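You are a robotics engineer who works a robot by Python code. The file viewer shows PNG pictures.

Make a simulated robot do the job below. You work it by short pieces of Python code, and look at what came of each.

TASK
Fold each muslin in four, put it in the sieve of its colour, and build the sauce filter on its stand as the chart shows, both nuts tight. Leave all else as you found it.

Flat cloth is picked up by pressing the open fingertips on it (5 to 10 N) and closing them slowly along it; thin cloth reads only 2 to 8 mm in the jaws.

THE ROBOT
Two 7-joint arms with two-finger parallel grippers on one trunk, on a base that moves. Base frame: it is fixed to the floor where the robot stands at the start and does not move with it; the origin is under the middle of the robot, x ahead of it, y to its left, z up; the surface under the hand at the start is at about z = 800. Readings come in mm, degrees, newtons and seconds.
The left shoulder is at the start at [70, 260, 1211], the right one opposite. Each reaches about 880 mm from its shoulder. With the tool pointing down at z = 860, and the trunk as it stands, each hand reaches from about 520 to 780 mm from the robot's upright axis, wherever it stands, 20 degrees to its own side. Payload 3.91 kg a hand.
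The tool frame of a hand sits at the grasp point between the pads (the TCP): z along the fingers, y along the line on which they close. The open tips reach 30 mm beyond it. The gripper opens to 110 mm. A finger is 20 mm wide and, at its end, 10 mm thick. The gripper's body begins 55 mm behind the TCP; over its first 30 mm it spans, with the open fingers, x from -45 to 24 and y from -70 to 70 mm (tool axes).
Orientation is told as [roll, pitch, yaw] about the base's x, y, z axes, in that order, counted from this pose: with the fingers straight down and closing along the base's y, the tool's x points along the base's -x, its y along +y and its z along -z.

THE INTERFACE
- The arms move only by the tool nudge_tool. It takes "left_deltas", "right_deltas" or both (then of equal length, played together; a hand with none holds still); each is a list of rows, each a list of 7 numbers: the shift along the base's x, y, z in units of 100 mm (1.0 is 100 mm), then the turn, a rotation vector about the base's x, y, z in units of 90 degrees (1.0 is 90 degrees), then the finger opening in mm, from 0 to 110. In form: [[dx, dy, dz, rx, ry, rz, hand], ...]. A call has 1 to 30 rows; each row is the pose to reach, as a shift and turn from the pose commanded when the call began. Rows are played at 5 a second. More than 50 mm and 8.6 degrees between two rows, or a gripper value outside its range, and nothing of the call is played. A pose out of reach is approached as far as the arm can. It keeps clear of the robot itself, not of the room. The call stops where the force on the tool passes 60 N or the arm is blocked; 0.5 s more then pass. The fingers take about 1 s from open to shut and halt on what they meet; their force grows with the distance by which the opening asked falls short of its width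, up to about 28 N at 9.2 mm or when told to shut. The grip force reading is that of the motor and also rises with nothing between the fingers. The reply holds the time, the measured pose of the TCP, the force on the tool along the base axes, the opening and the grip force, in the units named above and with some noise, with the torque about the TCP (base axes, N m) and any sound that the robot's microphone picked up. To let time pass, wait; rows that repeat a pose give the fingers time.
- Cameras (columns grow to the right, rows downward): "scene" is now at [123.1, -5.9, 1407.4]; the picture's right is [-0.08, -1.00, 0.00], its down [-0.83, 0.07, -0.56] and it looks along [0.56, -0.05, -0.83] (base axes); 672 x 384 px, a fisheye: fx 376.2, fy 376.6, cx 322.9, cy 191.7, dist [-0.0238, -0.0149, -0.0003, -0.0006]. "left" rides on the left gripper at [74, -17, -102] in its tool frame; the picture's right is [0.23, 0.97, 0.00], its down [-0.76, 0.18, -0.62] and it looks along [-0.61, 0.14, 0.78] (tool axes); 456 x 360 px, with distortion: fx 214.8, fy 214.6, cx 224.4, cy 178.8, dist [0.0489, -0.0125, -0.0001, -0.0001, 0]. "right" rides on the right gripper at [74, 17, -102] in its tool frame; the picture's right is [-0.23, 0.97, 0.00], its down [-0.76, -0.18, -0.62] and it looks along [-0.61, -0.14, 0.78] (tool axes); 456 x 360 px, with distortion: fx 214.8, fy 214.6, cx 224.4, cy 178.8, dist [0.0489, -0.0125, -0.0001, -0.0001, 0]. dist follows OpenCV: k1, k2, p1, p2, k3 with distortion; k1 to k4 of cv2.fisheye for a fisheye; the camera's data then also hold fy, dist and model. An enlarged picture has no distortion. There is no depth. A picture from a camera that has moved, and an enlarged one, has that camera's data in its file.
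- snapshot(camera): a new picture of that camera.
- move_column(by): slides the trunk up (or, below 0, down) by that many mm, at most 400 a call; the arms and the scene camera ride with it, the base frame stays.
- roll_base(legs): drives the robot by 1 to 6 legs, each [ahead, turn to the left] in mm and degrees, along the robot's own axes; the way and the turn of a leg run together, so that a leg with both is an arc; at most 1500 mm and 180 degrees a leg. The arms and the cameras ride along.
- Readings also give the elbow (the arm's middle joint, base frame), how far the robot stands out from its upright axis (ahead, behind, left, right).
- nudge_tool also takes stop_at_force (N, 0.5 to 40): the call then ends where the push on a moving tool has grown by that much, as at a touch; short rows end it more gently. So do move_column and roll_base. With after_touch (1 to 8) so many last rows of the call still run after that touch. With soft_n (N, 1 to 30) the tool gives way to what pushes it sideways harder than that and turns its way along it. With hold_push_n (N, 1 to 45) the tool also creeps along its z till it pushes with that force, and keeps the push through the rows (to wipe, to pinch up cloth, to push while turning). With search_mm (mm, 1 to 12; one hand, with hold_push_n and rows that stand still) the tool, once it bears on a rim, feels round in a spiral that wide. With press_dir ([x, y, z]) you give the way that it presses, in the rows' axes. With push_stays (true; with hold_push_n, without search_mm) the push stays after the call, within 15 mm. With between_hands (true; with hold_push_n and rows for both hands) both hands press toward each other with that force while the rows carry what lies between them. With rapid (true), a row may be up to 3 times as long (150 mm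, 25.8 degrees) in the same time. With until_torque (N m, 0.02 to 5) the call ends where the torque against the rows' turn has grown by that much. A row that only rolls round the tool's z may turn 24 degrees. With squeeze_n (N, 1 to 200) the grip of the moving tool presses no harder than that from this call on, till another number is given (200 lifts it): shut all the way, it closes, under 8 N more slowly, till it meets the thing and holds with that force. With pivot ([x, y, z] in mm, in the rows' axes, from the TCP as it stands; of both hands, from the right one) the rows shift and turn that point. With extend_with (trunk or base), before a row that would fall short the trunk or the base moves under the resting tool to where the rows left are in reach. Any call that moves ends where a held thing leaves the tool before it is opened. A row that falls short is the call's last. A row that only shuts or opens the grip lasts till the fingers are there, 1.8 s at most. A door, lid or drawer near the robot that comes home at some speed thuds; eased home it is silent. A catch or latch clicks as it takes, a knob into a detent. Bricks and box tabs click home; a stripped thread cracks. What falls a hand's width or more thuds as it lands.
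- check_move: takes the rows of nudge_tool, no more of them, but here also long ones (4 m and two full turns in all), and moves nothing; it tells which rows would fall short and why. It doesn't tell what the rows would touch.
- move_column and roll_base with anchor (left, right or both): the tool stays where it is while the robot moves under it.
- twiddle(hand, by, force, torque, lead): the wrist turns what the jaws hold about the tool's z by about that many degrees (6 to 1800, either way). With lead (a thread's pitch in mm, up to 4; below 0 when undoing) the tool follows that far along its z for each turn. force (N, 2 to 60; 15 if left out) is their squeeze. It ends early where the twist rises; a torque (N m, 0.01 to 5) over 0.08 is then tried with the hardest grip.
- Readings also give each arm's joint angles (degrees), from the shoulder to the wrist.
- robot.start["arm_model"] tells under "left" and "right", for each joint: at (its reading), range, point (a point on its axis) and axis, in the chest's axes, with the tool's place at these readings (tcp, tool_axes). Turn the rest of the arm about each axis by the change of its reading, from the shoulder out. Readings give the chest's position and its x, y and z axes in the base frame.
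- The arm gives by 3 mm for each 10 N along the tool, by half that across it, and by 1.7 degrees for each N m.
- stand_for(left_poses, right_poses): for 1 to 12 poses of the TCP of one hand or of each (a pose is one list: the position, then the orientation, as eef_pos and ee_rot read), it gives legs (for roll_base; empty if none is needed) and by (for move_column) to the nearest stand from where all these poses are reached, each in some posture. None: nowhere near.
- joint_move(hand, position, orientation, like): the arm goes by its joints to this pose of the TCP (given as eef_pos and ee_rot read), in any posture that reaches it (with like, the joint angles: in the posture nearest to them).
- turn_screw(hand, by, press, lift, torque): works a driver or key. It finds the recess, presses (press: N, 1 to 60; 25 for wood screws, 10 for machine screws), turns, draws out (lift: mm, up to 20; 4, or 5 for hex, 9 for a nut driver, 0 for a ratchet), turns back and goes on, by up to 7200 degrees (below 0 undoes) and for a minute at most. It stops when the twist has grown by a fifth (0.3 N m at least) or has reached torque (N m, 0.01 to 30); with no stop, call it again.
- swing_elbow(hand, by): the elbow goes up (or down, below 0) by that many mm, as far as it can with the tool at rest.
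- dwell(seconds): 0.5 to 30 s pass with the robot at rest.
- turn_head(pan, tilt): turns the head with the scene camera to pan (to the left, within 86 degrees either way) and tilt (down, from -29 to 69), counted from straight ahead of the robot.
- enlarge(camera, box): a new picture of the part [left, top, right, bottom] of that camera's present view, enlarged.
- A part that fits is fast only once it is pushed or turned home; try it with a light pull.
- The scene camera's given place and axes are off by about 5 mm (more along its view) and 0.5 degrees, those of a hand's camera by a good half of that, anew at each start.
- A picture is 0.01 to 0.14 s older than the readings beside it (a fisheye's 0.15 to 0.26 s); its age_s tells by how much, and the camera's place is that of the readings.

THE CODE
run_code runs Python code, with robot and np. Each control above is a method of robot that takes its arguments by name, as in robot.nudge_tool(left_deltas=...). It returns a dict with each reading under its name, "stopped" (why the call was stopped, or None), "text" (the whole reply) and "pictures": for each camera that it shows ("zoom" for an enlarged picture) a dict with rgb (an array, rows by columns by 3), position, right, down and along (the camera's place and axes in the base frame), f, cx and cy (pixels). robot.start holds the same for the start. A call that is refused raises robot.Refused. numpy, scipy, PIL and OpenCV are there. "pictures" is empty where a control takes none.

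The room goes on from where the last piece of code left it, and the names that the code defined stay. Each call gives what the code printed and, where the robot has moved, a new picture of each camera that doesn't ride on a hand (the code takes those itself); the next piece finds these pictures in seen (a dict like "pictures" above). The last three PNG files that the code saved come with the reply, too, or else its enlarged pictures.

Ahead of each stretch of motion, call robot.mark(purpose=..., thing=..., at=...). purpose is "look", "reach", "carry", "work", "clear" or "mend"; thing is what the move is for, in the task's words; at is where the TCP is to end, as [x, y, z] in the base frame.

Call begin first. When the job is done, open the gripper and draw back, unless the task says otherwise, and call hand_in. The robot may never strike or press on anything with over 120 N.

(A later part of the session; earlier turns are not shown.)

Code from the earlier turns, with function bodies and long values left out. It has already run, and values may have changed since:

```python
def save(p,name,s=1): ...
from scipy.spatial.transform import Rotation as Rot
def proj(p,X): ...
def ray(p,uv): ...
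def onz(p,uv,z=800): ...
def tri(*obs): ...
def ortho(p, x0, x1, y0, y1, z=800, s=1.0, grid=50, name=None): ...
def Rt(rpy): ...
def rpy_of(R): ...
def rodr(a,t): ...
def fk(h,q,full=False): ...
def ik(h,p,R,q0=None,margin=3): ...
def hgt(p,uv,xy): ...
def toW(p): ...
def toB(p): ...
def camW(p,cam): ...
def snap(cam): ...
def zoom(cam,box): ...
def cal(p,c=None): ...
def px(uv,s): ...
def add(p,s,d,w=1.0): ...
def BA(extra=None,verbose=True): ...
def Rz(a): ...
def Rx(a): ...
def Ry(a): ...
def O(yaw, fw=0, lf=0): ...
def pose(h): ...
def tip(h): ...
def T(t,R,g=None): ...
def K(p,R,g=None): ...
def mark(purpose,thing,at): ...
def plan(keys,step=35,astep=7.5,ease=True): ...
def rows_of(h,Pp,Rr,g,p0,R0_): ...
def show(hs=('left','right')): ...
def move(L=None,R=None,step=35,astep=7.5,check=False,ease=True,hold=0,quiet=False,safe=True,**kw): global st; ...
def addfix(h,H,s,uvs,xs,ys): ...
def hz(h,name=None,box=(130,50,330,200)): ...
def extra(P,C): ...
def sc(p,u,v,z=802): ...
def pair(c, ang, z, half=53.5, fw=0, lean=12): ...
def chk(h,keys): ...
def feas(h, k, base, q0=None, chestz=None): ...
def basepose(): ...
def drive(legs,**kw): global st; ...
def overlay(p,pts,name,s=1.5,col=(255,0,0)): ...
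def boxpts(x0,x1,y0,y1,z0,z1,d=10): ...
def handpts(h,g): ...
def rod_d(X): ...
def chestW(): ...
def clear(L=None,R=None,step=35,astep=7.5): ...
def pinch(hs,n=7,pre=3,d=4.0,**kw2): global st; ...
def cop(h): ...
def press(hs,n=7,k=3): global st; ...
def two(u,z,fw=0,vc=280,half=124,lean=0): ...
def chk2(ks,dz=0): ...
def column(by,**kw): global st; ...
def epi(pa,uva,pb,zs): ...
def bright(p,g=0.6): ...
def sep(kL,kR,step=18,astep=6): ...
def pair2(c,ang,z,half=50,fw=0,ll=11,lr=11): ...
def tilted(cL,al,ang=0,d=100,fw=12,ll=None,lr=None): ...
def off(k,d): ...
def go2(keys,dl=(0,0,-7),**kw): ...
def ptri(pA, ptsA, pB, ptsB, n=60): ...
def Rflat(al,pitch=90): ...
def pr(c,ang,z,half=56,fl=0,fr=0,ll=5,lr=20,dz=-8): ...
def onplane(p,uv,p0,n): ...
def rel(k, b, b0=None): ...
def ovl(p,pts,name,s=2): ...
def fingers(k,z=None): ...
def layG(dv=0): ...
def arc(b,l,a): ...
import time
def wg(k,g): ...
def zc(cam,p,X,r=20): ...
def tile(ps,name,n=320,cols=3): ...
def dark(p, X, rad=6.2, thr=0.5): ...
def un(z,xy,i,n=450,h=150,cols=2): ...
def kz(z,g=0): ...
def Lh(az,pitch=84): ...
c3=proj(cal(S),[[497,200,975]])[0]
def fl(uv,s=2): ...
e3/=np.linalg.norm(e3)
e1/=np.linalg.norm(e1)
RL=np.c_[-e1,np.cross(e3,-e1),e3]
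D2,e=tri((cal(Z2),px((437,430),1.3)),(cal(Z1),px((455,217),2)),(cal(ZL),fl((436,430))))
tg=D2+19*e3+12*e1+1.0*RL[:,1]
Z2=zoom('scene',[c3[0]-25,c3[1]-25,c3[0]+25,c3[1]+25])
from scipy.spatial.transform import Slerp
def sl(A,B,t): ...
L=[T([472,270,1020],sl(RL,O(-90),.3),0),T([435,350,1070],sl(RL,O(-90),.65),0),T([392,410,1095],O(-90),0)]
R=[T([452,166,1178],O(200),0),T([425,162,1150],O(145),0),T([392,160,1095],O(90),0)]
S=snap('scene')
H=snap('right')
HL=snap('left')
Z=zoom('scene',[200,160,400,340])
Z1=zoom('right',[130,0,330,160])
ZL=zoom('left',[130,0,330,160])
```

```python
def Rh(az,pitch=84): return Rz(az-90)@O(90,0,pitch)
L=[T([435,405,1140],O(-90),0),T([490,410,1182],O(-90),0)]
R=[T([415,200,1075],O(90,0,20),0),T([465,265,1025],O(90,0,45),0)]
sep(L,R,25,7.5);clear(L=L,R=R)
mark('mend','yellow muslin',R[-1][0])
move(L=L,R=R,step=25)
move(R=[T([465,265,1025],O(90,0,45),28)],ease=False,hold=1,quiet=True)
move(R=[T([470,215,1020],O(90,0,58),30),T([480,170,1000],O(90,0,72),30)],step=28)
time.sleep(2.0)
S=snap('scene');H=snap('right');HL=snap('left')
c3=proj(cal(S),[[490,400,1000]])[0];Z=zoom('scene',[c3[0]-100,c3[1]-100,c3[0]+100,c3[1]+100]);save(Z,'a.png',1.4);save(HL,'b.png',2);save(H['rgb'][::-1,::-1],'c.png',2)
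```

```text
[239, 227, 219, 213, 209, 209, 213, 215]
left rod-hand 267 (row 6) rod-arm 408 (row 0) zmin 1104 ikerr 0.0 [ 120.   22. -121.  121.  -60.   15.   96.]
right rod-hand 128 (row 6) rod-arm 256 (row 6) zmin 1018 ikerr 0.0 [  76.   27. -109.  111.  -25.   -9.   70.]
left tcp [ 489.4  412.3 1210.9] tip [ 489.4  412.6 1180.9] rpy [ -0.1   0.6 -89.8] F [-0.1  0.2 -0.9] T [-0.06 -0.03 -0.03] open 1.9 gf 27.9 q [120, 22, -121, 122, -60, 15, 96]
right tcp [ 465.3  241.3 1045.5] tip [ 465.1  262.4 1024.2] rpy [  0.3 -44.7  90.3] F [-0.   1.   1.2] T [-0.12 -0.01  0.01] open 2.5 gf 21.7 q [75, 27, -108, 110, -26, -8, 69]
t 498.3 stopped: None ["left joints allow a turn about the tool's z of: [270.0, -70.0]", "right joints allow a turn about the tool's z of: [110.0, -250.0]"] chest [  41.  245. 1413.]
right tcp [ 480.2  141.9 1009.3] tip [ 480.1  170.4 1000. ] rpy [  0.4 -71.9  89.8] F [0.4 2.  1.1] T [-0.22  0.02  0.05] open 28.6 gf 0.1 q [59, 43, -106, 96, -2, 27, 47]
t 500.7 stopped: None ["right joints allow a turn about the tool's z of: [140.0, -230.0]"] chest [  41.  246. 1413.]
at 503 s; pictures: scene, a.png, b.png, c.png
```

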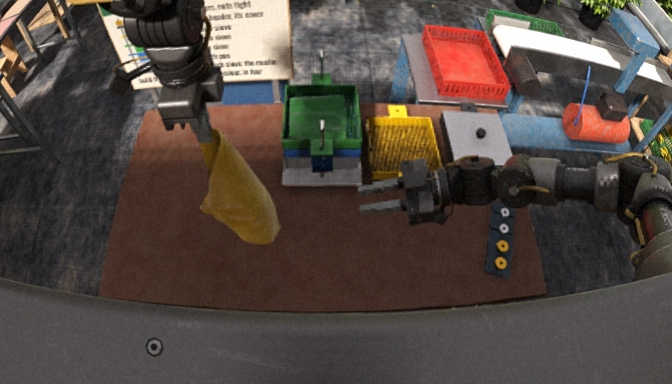

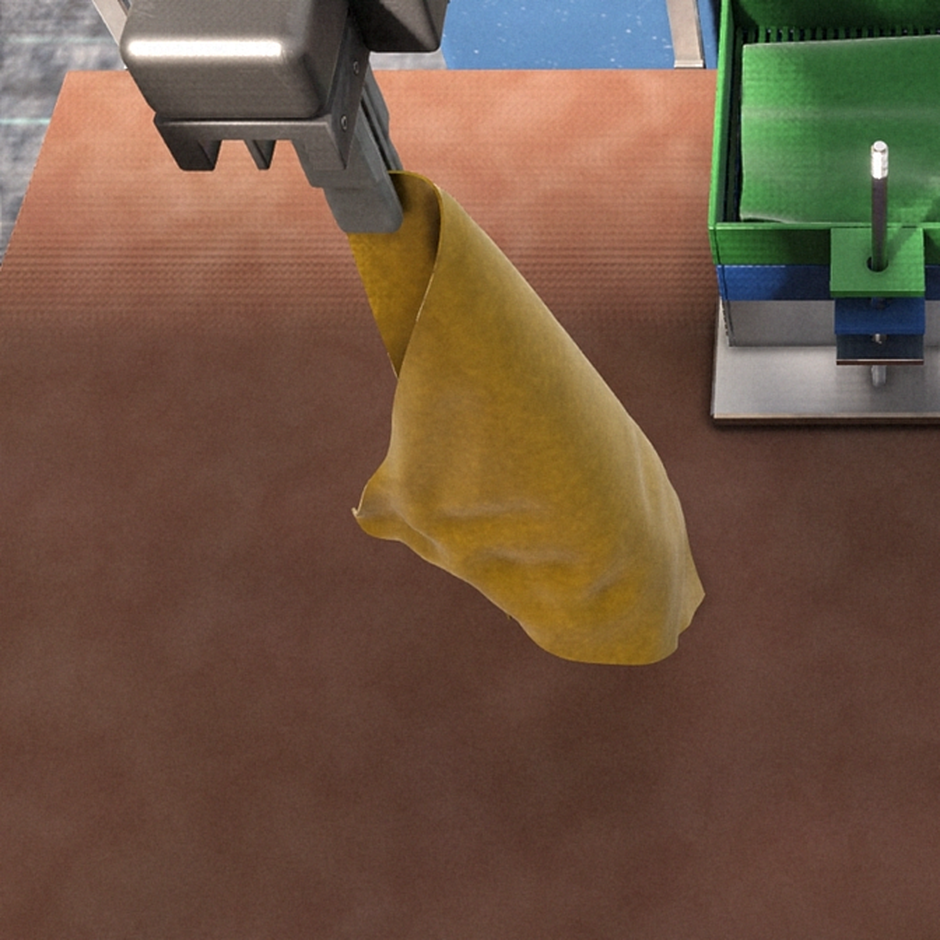

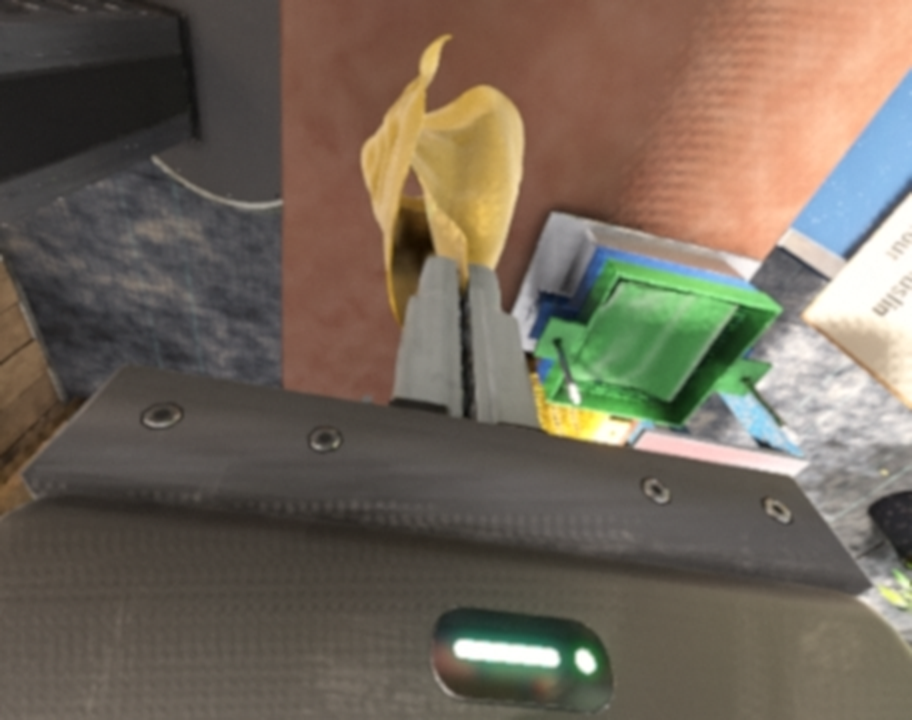

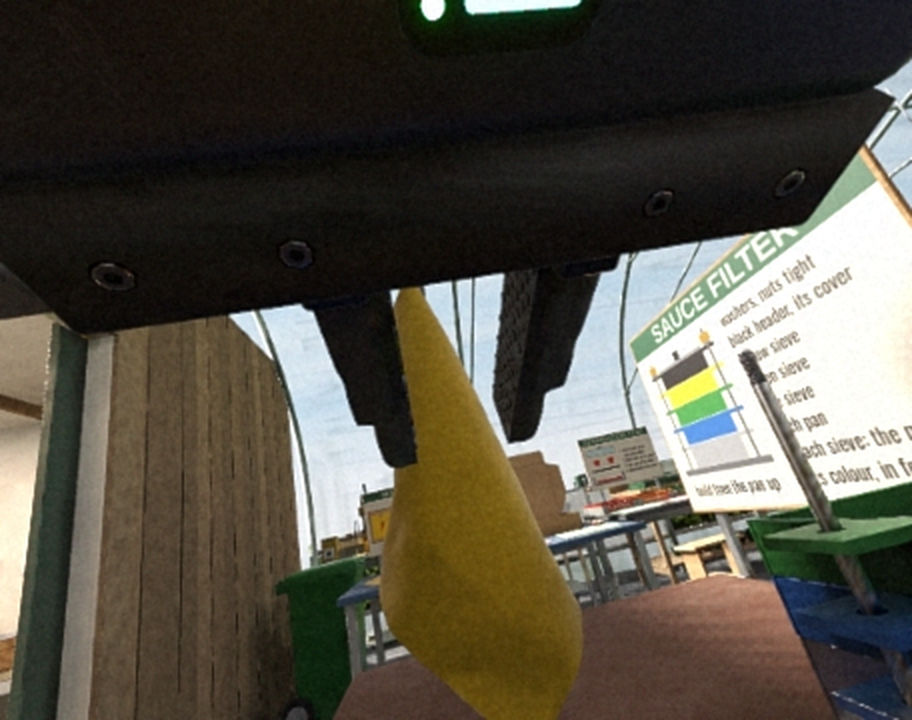

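```python
ZL=zoom('left',[170,8,280,125]);save(ZL,'b.png',2)
A0,e=tri((cal(Z),px((353,510),1.4)),(cal(HL),px((452,35),2)));print(A0,e)
c3=proj(cal(S),[A0])[0];Z2=zoom('scene',[c3[0]-20,c3[1]-28,c3[0]+36,c3[1]+28]);save(Z2,'a.png',1.3)
tl=tip('left');rA=A0-tl
for (u,v) in [(520,400),(540,380),(560,400),(560,350),(560,450),(580,420)]:
    for yaw in (-20,-10,0,10):
        okL='short' not in chk('left',[T([u,v,1182],O(yaw))])
        if not okL: break
        a=np.array([u,v,1182])+Rz(yaw+90)@rA
        print((u,v),yaw,a.round(),[az for az in (-30,-20,-10,0,10,20) if 'short' not in chk('right',[T(a+18*Rz(az)[:,0]+[0,0,10],Rh(az,80))])])
```

```text
[473.6 472.8 989.9] [0.4, 0.4]
(520, 400) -20 [458. 406. 991.] []
(520, 400) -10 [458. 395. 991.] []
(540, 380) -20 [478. 386. 991.] [20]
(540, 380) -10 [478. 375. 991.] [20]
(540, 380) 0 [480. 364. 991.] [20]
(560, 400) -20 [498. 406. 991.] []
(560, 400) -10 [498. 395. 991.] [20]
(560, 400) 0 [500. 384. 991.] [20]
(560, 350) -20 [498. 356. 991.] [20]
(560, 350) -10 [498. 345. 991.] [20]
(560, 350) 0 [500. 334. 991.] [10, 20]
(560, 450) -20 [498. 456. 991.] []
(560, 450) -10 [498. 445. 991.] []
(560, 450) 0 [500. 434. 991.] []
(560, 450) 10 [504. 424. 991.] []
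(580, 420) -20 [518. 426. 991.] []
(580, 420) -10 [518. 415. 991.] []
(580, 420) 0 [520. 404. 991.] [20]
(580, 420) 10 [524. 394. 991.] [20]
at 504 s; pictures: scene, b.png, a.png
```

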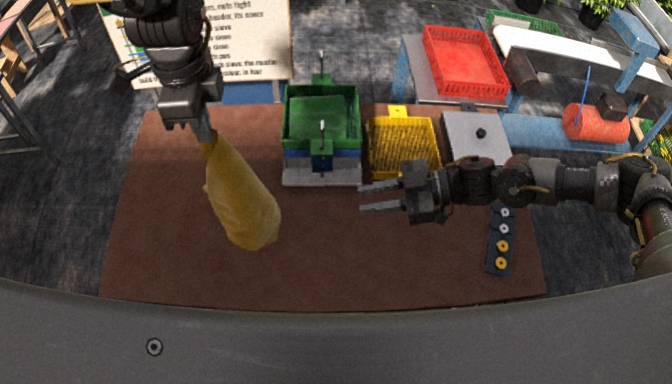

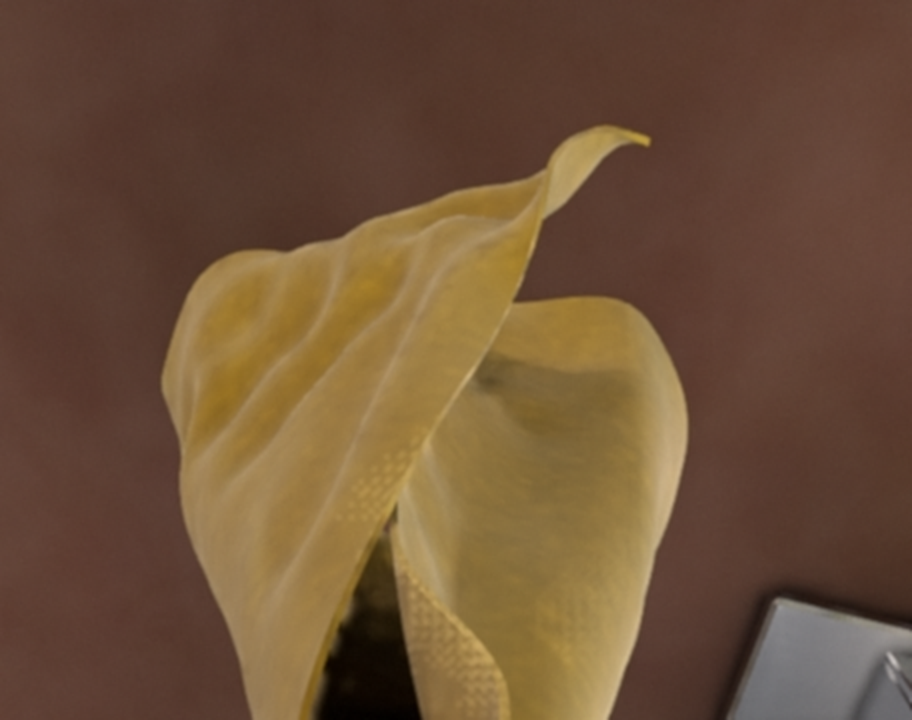

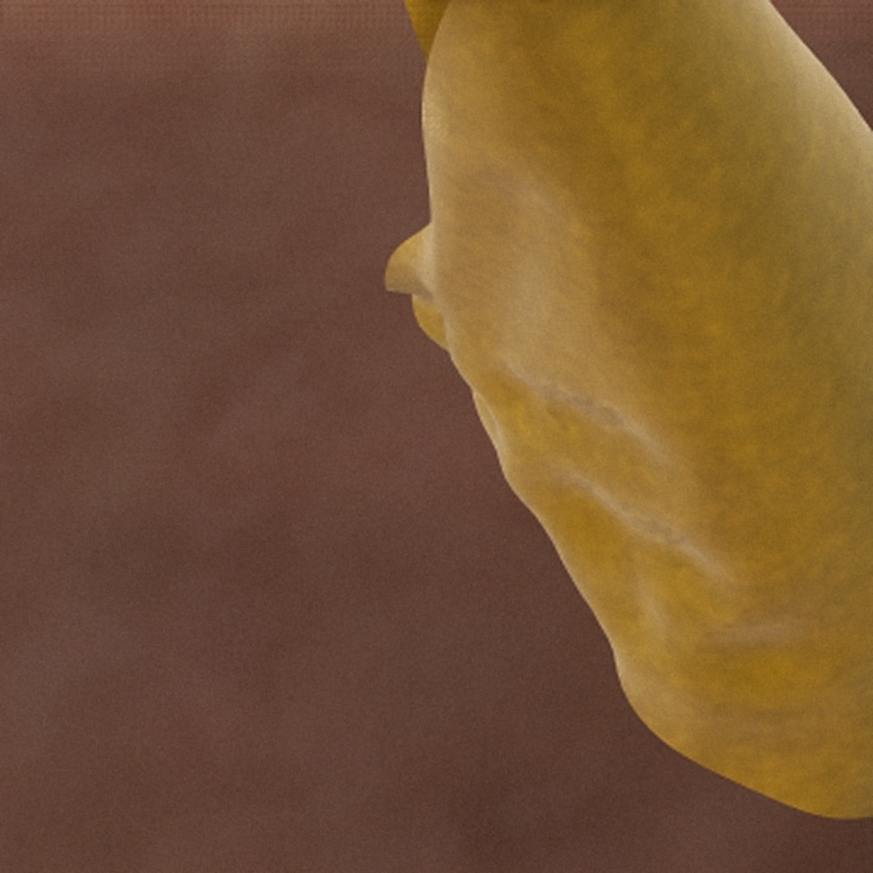

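```python
for (u,v) in [(550,380),(550,330),(550,280),(530,300)]:
    ys=[yaw for yaw in (-20,-10,-5,0,5,10) if 'short' not in chk('left',[T([u,v,1182],O(yaw))])]
    print((u,v),'L yaw',ys)
    a=np.array([u-55,v,990.])
    for pitch in (35,50,65):
        print('   pitch',pitch,[az for az in (-50,-40,-30,-20,-10,0,10) if 'short' not in chk('right',[T(a,Rh(az,pitch))])])
print(chk('left',[T([550,330,1182],O(10))]))
print(chk('right',[T([495,330,990],Rh(-25,50))]))
time.sleep(1.5)
S=snap('scene');HL=snap('left');ZL=zoom('left',[170,8,280,125]);save(ZL,'b.png',2)
Z2=zoom('scene',[c3[0]-20,c3[1]-28,c3[0]+36,c3[1]+28]);save(Z2,'a.png',1.3)
```

```text
(550, 380) L yaw [-20, -10, -5, 0]
   pitch 35 [-10, 0, 10]
   pitch 50 [0, 10]
   pitch 65 []
(550, 330) L yaw [-20, -10, -5]
   pitch 35 [-30, -20, -10, 0, 10]
   pitch 50 [0, 10]
   pitch 65 [10]
(550, 280) L yaw [-20, -10, -5]
   pitch 35 [-30, -20, -10, 0, 10]
   pitch 50 [10]
   pitch 65 [10]
(530, 300) L yaw [-20, -10]
   pitch 35 [-20, -10, 0, 10]
   pitch 50 []
   pitch 65 [10]
left hand would fall short: row 1 (row 1: joint 5, 7 at its end (1 is at the shoulder); short by 14.0 mm and 14.0 degrees; another posture of the arm reaches the last pose; with extend_with the robot looks for a place from which the rows are in reach)
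right hand would fall short: row 1 (row 1: the arm would meet the robot's body; short by 52.0 mm and 31.0 degrees; another posture of the arm reaches the last pose; with extend_with the robot looks for a place from which the rows are in reach)
at 504 s; pictures: scene, b.png, a.png
```

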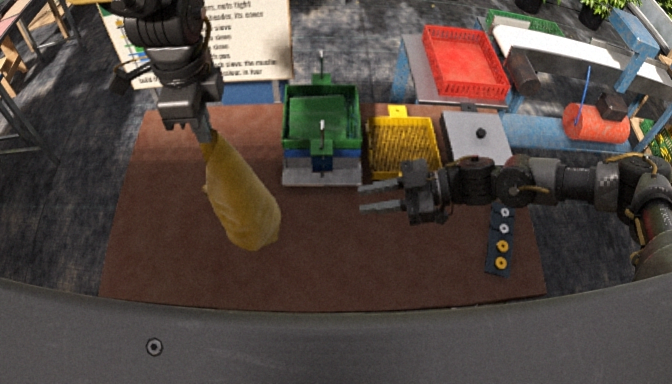

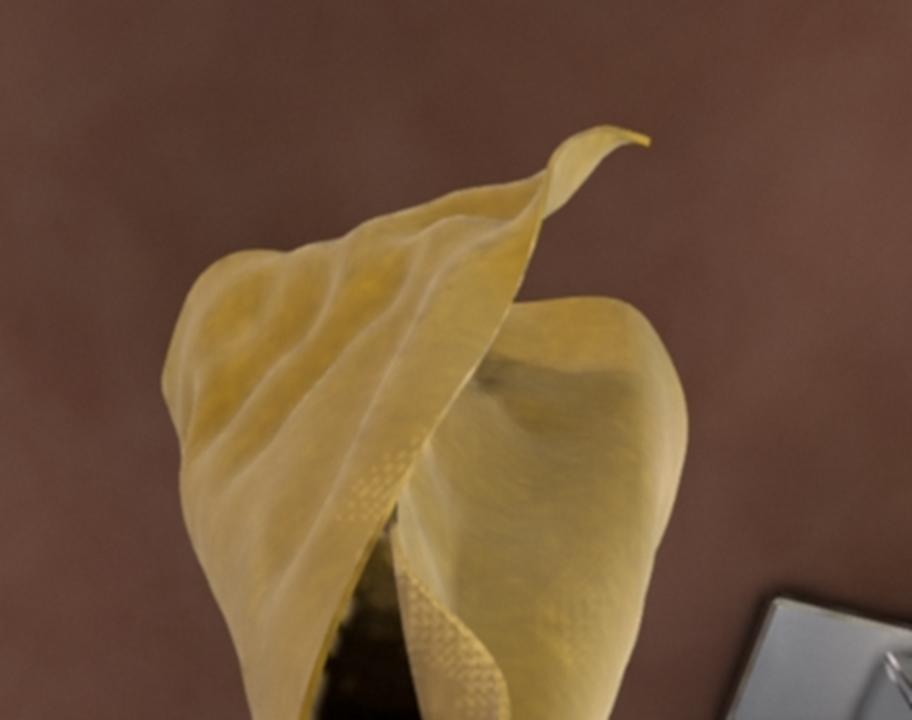

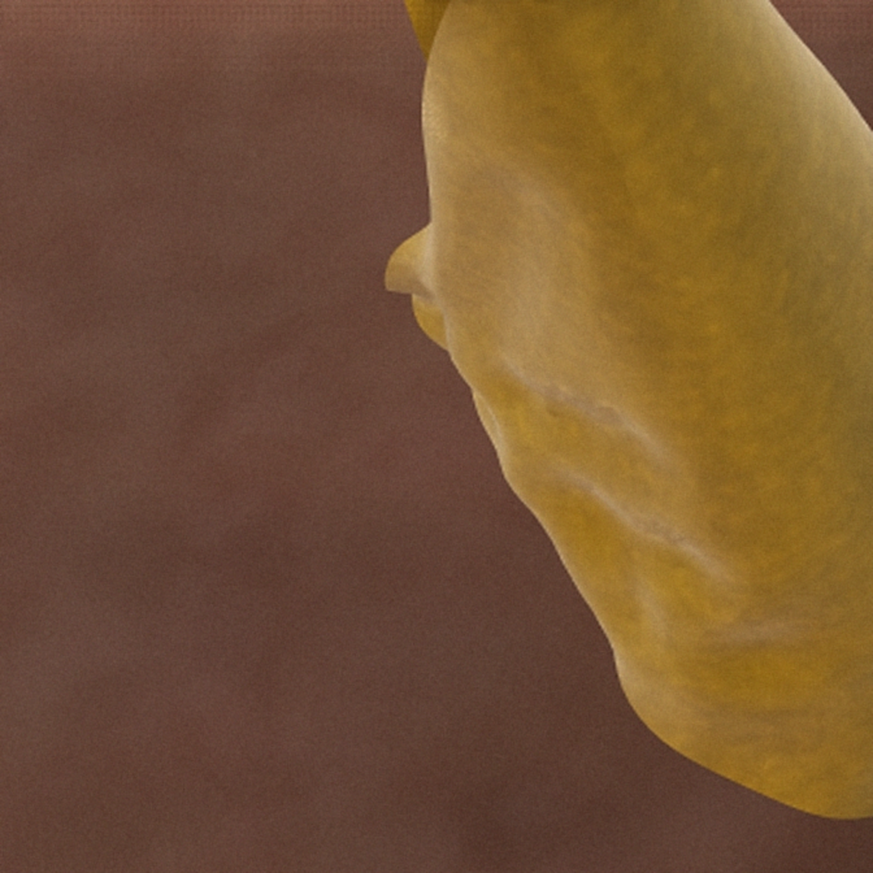

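```python
for du in (100,160):
  for (u,v) in [(530,380),(530,300),(530,220)]:
    ys=[yaw for yaw in (-10,0,10,20,30,40) if 'short' not in chk('left',[T([u+du,v,1182],O(yaw))])]
    print(du,(u,v),'L yaw',ys)
    a=np.array([u+du-55,v,990.])
    for pitch in (50,65,80):
        print('   pitch',pitch,[az for az in (-40,-30,-20,-10,0,10) if 'short' not in chk('right',[T(a,Rh(az,pitch))])],end='')
    print()
st=robot.dwell(seconds=2.0)
S=snap('scene');HL=snap('left');ZL=zoom('left',[170,8,280,125]);save(ZL,'b.png',2)
Z2=zoom('scene',[c3[0]-20,c3[1]-28,c3[0]+36,c3[1]+28]);save(Z2,'a.png',1.3)
```

```text
100 (530, 380) L yaw [-10, 0, 10, 20]
   pitch 50 [-10, 0, 10]   pitch 65 [10]   pitch 80 []
100 (530, 300) L yaw [-10, 0, 10]
   pitch 50 [-40, -30, -20, -10, 0, 10]   pitch 65 [0, 10]   pitch 80 [10]
100 (530, 220) L yaw [-10, 0, 10]
   pitch 50 [-20, -10, 0, 10]   pitch 65 [-10, 0, 10]   pitch 80 [-10, 0, 10]
160 (530, 380) L yaw [-10, 0, 10, 20, 30]
   pitch 50 [-10, 0, 10]   pitch 65 [0, 10]   pitch 80 [10]
160 (530, 300) L yaw [-10, 0, 10, 20, 30]
   pitch 50 [-30, -20, -10, 0, 10]   pitch 65 [-10, 0, 10]   pitch 80 [0, 10]
160 (530, 220) L yaw [-10, 0, 10, 20]
   pitch 50 [-40, -30, -20, -10, 0, 10]   pitch 65 [-10, 0, 10]   pitch 80 [-10, 0, 10]
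at 506 s; pictures: scene, b.png, a.png
```

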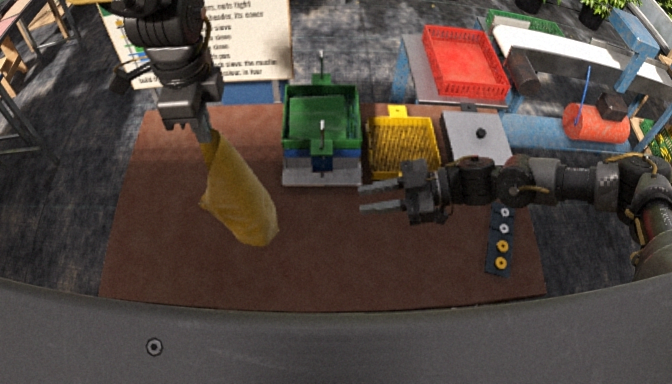

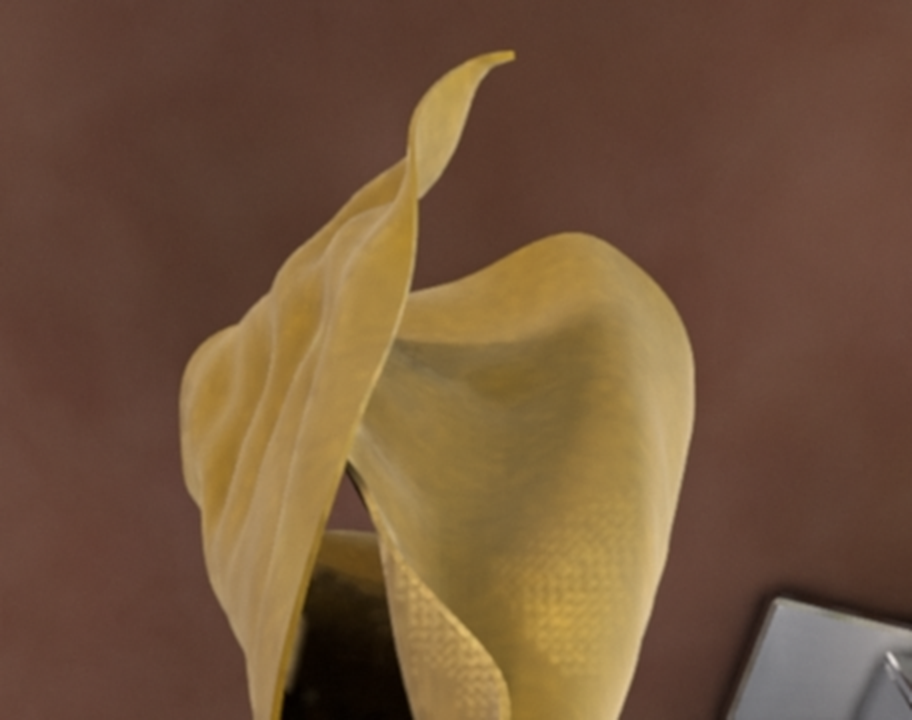

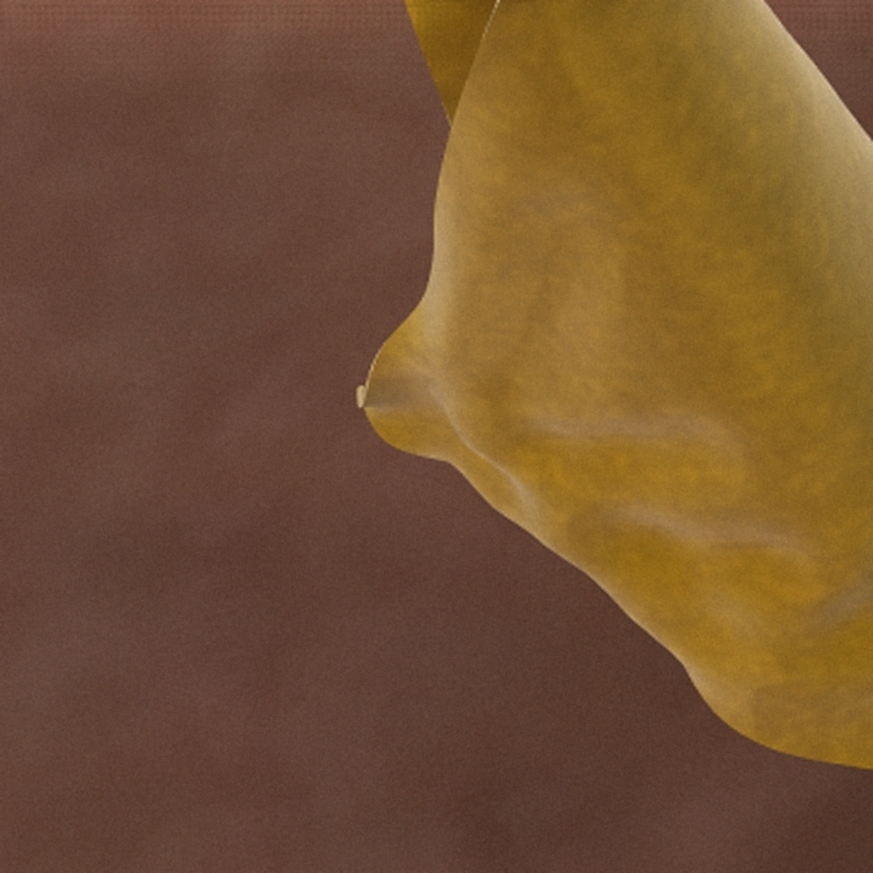

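```python
for (u,v,yaw) in [(690,415,30),(690,415,35),(710,420,35),(720,420,40)]:
    kL=T([u,v,1182],O(yaw),0);a=np.array([u,v,1182])+Rz(yaw+90)@[-5,55,-190]
    print((u,v,yaw),a.round(),'L','short' not in chk('left',[kL]))
    for pitch in (45,55,65):
        print('   pitch',pitch,[az for az in (-30,-20,-15,-10,-5,0,10) if 'short' not in chk2([(kL,T(a-50*Rh(az,pitch)[:,2],Rh(az,pitch))),(kL,T(a+18*Rh(az,pitch)[:,2],Rh(az,pitch)))])],end='')
    print()
L=[T([590,420,1182],O(-30),0),T([705,420,1182],O(35),0)]
R=[T([505,280,1030],Rh(45,62),30),T([575,392,1050],Rh(-5,52),30)]
clear(L=L,R=R);move(L=L,R=R,check=True)
```

```text
(690, 415, 30) [645. 383. 992.] L True
   pitch 45 [-10, -5, 0, 10]   pitch 55 [-5, 0, 10]   pitch 65 [0, 10]
(690, 415, 35) [648. 379. 992.] L True
   pitch 45 [-10, -5, 0, 10]   pitch 55 [-5, 0, 10]   pitch 65 [0, 10]
(710, 420, 35) [668. 384. 992.] L True
   pitch 45 [-5, 0, 10]   pitch 55 [-5, 0, 10]   pitch 65 [10]
(720, 420, 40) [681. 381. 992.] L True
   pitch 45 [-5, 0, 10]   pitch 55 [-5, 0, 10]   pitch 65 [0, 10]
left rod-hand 227 (row 14) rod-arm 399 (row 16) zmin 1181 ikerr 0.0 [ 105.    7. -119.   52.  -78.   29.  170.]
right rod-hand 125 (row 7) rod-arm 248 (row 15) zmin 945 ikerr 0.0 [  53.  -21. -108.   69.   75.  -99.   35.]
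18 rows: every row is in reach
at 506 s; pictures: scene
```

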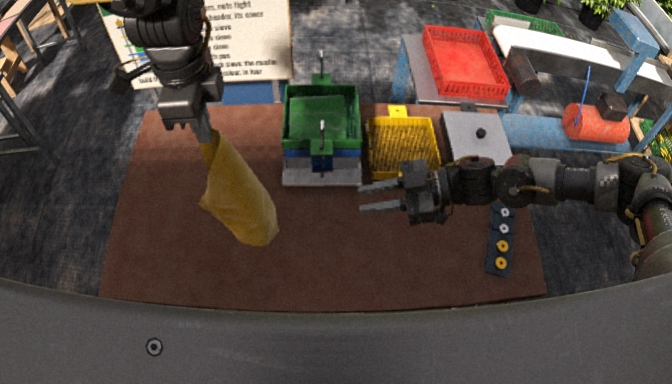

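```python
L=[T([590,418,1182],O(-28),0),T([697,415,1182],O(35),0)]
R=[T([500,270,1025],Rh(48,62),30),T([585,383,1035],Rh(-2,53),30)]
mark('mend','yellow muslin',R[-1][0])
move(L=L,R=R,step=20,astep=5.5)
st=robot.dwell(seconds=4.0)
S=snap('scene');HL=snap('left');H=snap('right');ZL=zoom('left',[170,8,280,125]);save(ZL,'b.png',2)
c3=proj(cal(S),[[655,385,990]])[0];Z2=zoom('scene',[c3[0]-40,c3[1]-40,c3[0]+40,c3[1]+40]);save(Z2,'a.png',1.3)
Z1=zoom('right',[170,40,290,170]);save(Z1['rgb'][::-1,::-1],'c.png',2)
```

```text
left tcp [ 697.2  415.  1211.4] tip [ 697.2  414.9 1181.4] rpy [-0.1  0.  34.9] F [-0.1  0.7 -0.6] T [-0.09 -0.01 -0.04] open 1.9 gf 28.0 q [106, 8, -118, 56, -77, 27, 173]
right tcp [ 560.8  383.9 1052.5] tip [ 584.9  383.  1034.6] rpy [ -0.1 -53.3  -2.1] F [0.2 1.1 1.1] T [-0.09  0.16 -0.12] open 28.6 gf 0.1 q [51, -16, -105, 74, 63, -92, 42]
t 512.3 stopped: None ["left joints allow a turn about the tool's z of: [360.0, 0.0]", "right joints allow a turn about the tool's z of: [20.0, -340.0]"] chest [  41.  245. 1412.]
at 516 s; pictures: scene, b.png, a.png, c.png
```

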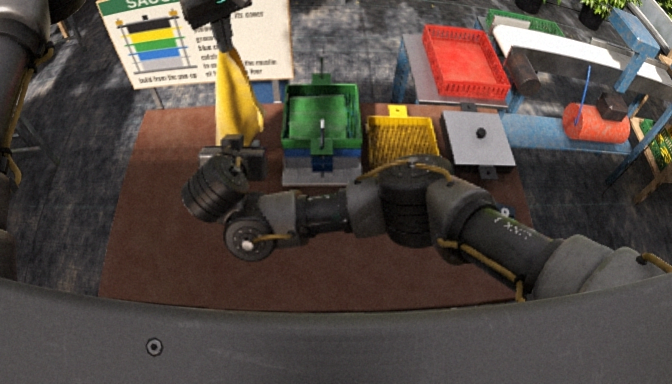

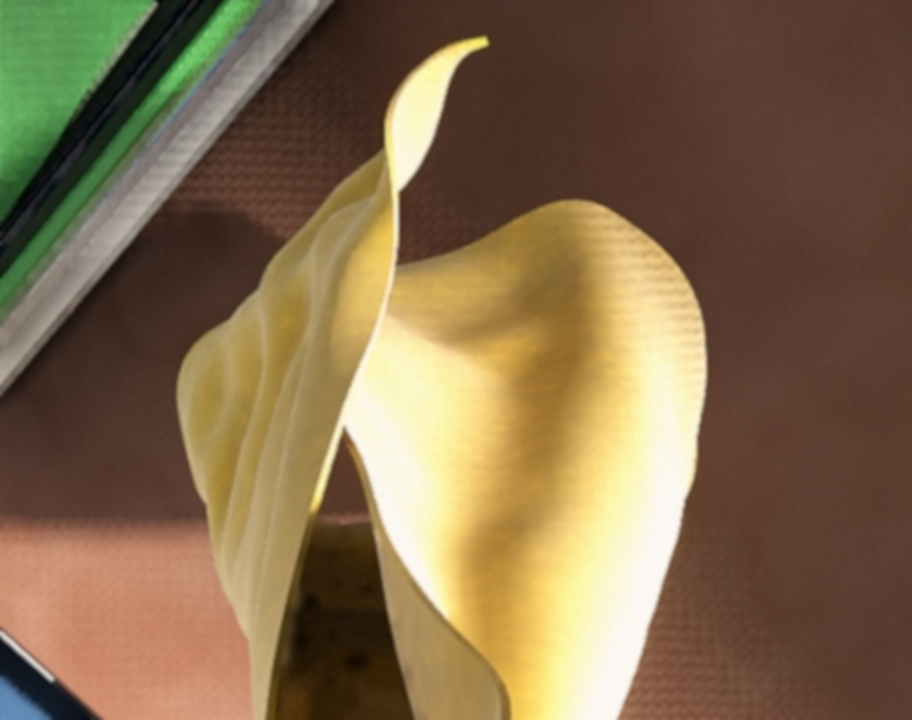

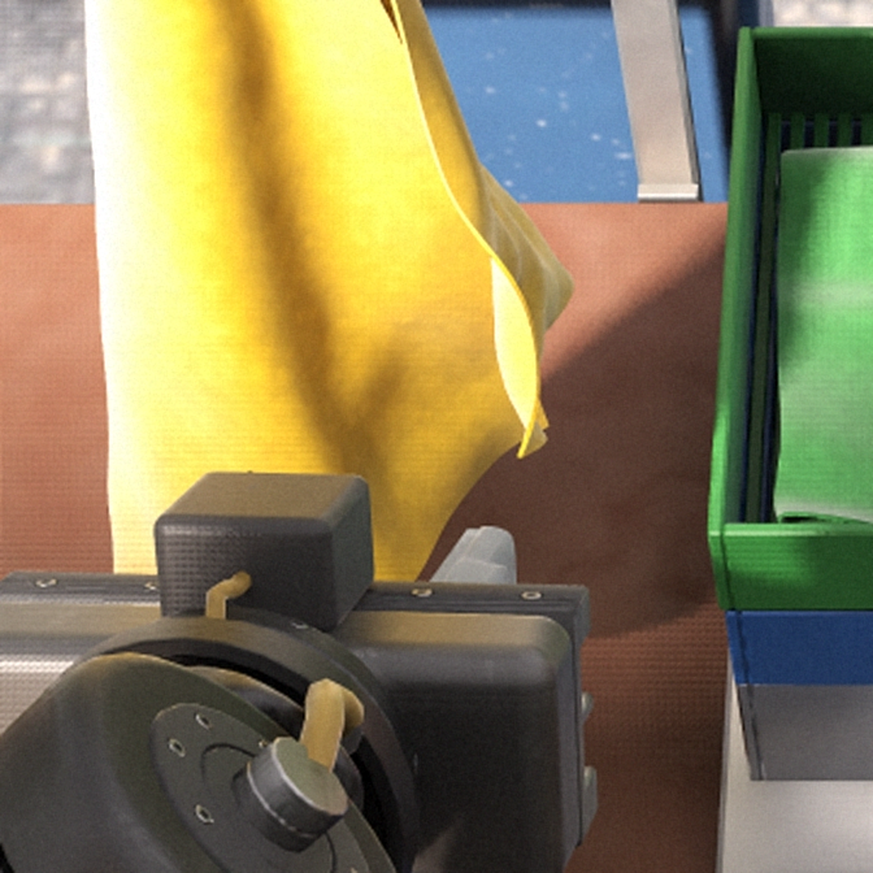

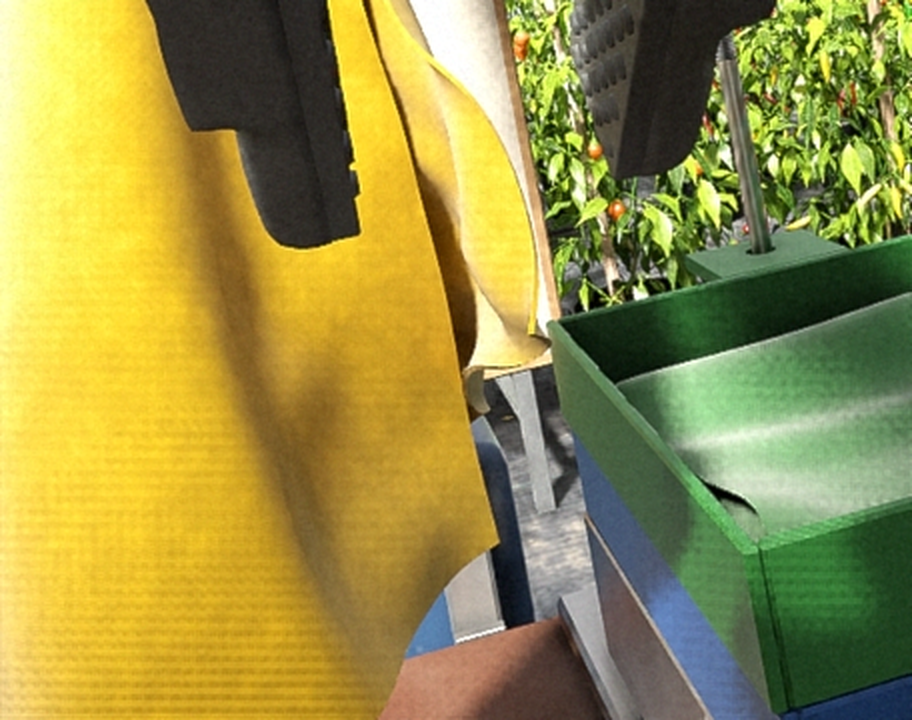

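```python
cS,cL,cR=cal(Z2),cal(ZL),cal(Z1)
A0,e=tri((cS,px((521,457),1.3)),(cL,px((488,40),2)),(cR,fl((533,333))));print(A0,e)
E1=ptri(cR,[fl(p_) for p_ in [(535,290),(530,230),(518,175),(495,125),(465,92),(432,60),(400,20)]],cL,[px(p_,2) for p_ in [(488,40),(450,45),(415,70),(392,105),(386,145),(398,200),(396,260),(378,330),(345,410)]]);print(E1)
E2=ptri(cR,[fl(p_) for p_ in [(510,318),(490,303),(475,280),(468,240)]],cL,[px(p_,2) for p_ in [(488,45),(462,60),(448,90),(436,130),(420,165),(400,192)]]);print(E2)
print(ptri(cS,[px(p_,1.3) for p_ in [(530,430),(538,390),(535,340),(520,295),(495,258),(462,215)]],cL,[px(p_,2) for p_ in [(488,40),(450,45),(415,70),(392,105),(386,145),(398,200),(396,260),(378,330),(345,410)]]))
Z3=zoom('right',[195,75,245,150]);save(Z3['rgb'][::-1,::-1],'c.png',2)
```

```text
[652.6 369.6 990.7] [1.3, 1.3, 0.1]
[[ 667.8  365.3  994.     0. ]
 [ 665.   364.7 1005.9    0.1]
 [ 657.   366.4 1017.8    0. ]
 [ 671.8  366.5 1025.6    0. ]
 [ 675.5  370.6 1032.6    0. ]
 [ 677.7  375.6 1039.9    0. ]
 [ 681.7  380.  1048.7    0. ]]
[[ 663.3  371.6  991.3    0. ]
 [ 668.1  374.1  993.5    0. ]
 [ 672.2  375.7  997.3    0. ]
 [ 672.5  375.6 1005.     0. ]]
[[ 659.4  366.4  992.5    0. ]
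 [ 673.2  365.9  990.9    0.2]
 [ 671.8  364.7 1010.2    1.1]
 [ 670.3  365.  1027.8    0.4]
 [ 656.9  365.2 1054.8    0. ]
 [ 677.2  375.5 1047.     0. ]]
at 516 s; pictures: c.png
```

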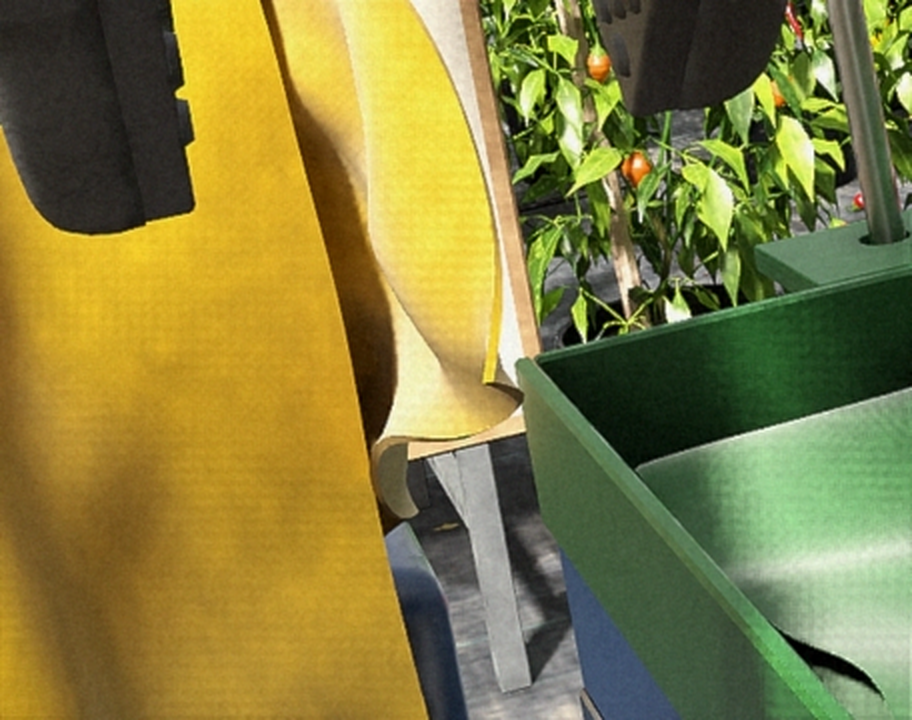

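```python
RR=Rh(-3,59);e2=np.array([.95,-.15,-.22]);e1=np.array([.22,-.08,.97])
tg=A0+19*e2+12*e1+[0,2.5,0];print(tg)
R=[T(tg-36*RR[:,2],RR,25),T(tg,RR,25)]
clear(R=R);move(R=R,check=True)
mark('mend','yellow muslin',R[-1][0])
move(R=R[:1],step=20)
time.sleep(0.8)
S=snap('scene');HL=snap('left');H=snap('right')
fp=np.array([tg+a*RR[:,0]+b*RR[:,1] for a in (-10,10) for b in (-12.5,12.5)])
ZL=zoom('left',[170,0,280,117]);ovl(ZL,fp,'b.png',2)
Z2=zoom('scene',[c3[0]-25,c3[1]-25,c3[0]+25,c3[1]+25]);ovl(Z2,fp,'a.png',1.3)
Z1=zoom('right',[185,75,275,175]);save(Z1['rgb'][::-1,::-1],'c.png',2)
```

```text
[673.29 368.29 998.16]
right rod-hand 79 (row 3) rod-arm 172 (row 3) zmin 971 ikerr 0.0 [ 44. -16. -89.  55.  44. -68.  49.]
4 rows: every row is in reach
right tcp [ 616.6  371.1 1031.7] tip [ 642.3  369.8 1016.2] rpy [ -0.1 -58.8  -2.8] F [0.2 1.1 1.5] T [-0.07  0.19 -0.14] open 25.4 gf 0.1 q [46, -15, -96, 64, 54, -76, 44]
t 517.8 stopped: None ["right joints allow a turn about the tool's z of: [10.0, -340.0]"] chest [  41.  245. 1412.]
at 518 s; pictures: scene, b.png, a.png, c.png
```

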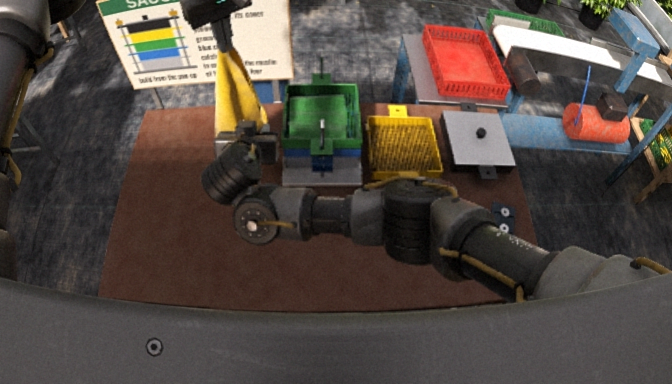

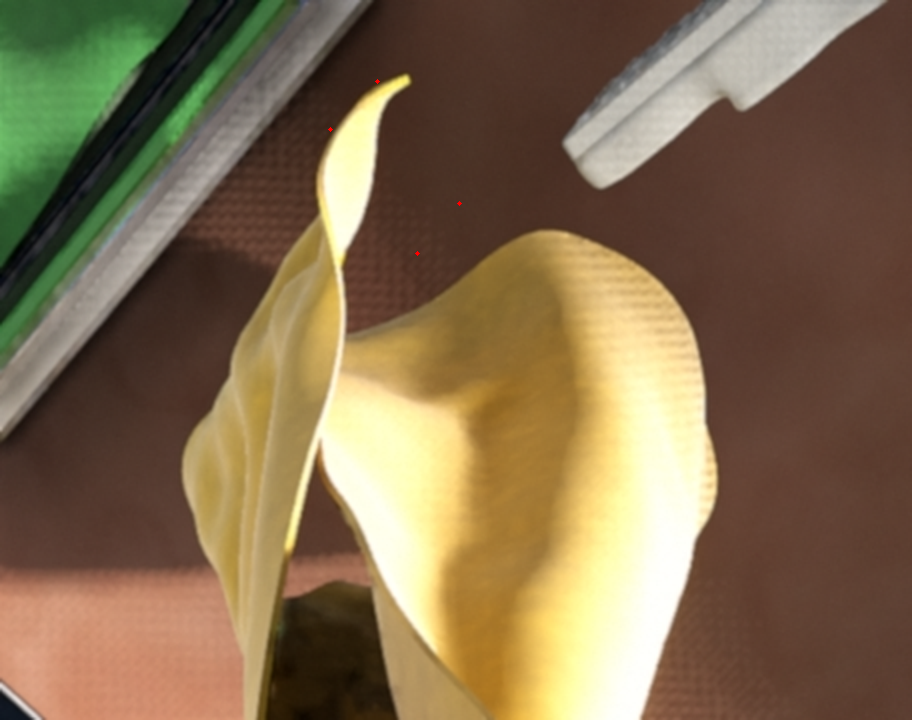

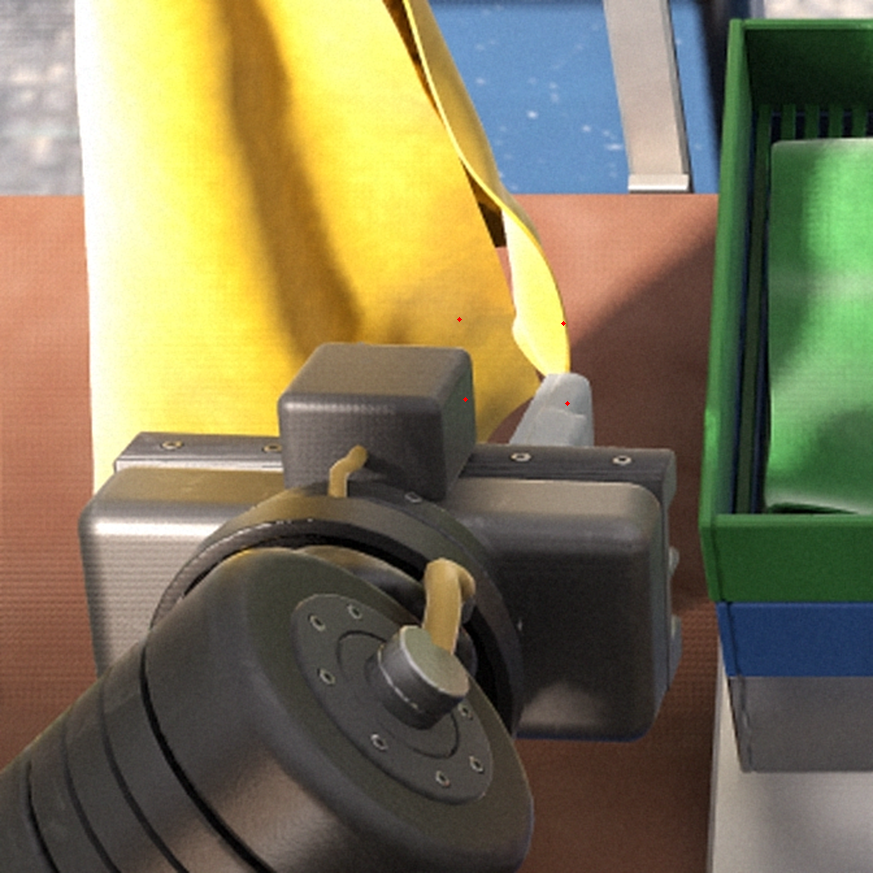

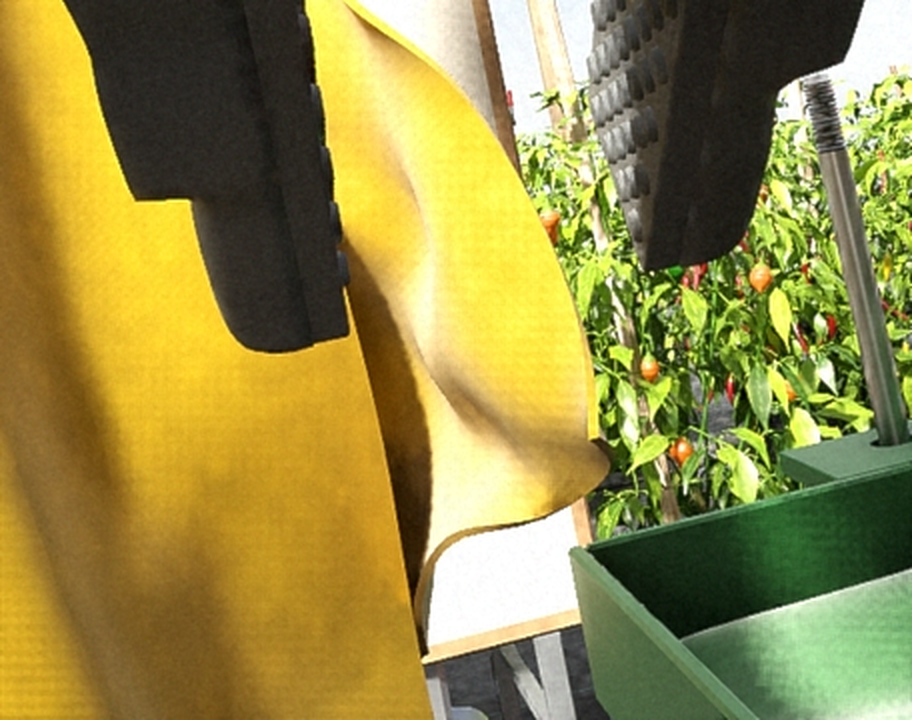

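```python
st=robot.dwell(seconds=4.0)
tr=[];ims=[]
for i in range(4):
    ZL=zoom('left',[170,0,280,117]);im=ZL['rgb'].astype(int)
    m=(im[...,0]>190)&(im[...,1]>180)&(im[...,0]-im[...,2]>45);m[:, :140]=False;m[100:]=False
    yy,xx=np.nonzero(m);j=np.argmax(xx-1.0*yy);tr.append((xx[j],yy[j]));print(st['time'],xx[j],yy[j],onz(cal(ZL),tr[-1],990.7).round(1))
    if i<3: st=robot.dwell(seconds=0.5)
S=snap('scene');HL=snap('left');H=snap('right')
ovl(ZL,fp,'b.png',2)
Z2=zoom('scene',[c3[0]-25,c3[1]-25,c3[0]+25,c3[1]+25]);ovl(Z2,fp,'a.png',1.3)
Z1=zoom('right',[185,75,275,175]);save(Z1['rgb'][::-1,::-1],'c.png',2)
```

```text
521.9 205 38 [662.3 359.8 990.7]
522.4 207 38 [661.7 360.3 990.7]
522.9 213 41 [660.6 362.5 990.7]
523.4 216 44 [660.4 363.9 990.7]
at 523 s; pictures: scene, b.png, a.png, c.png
```

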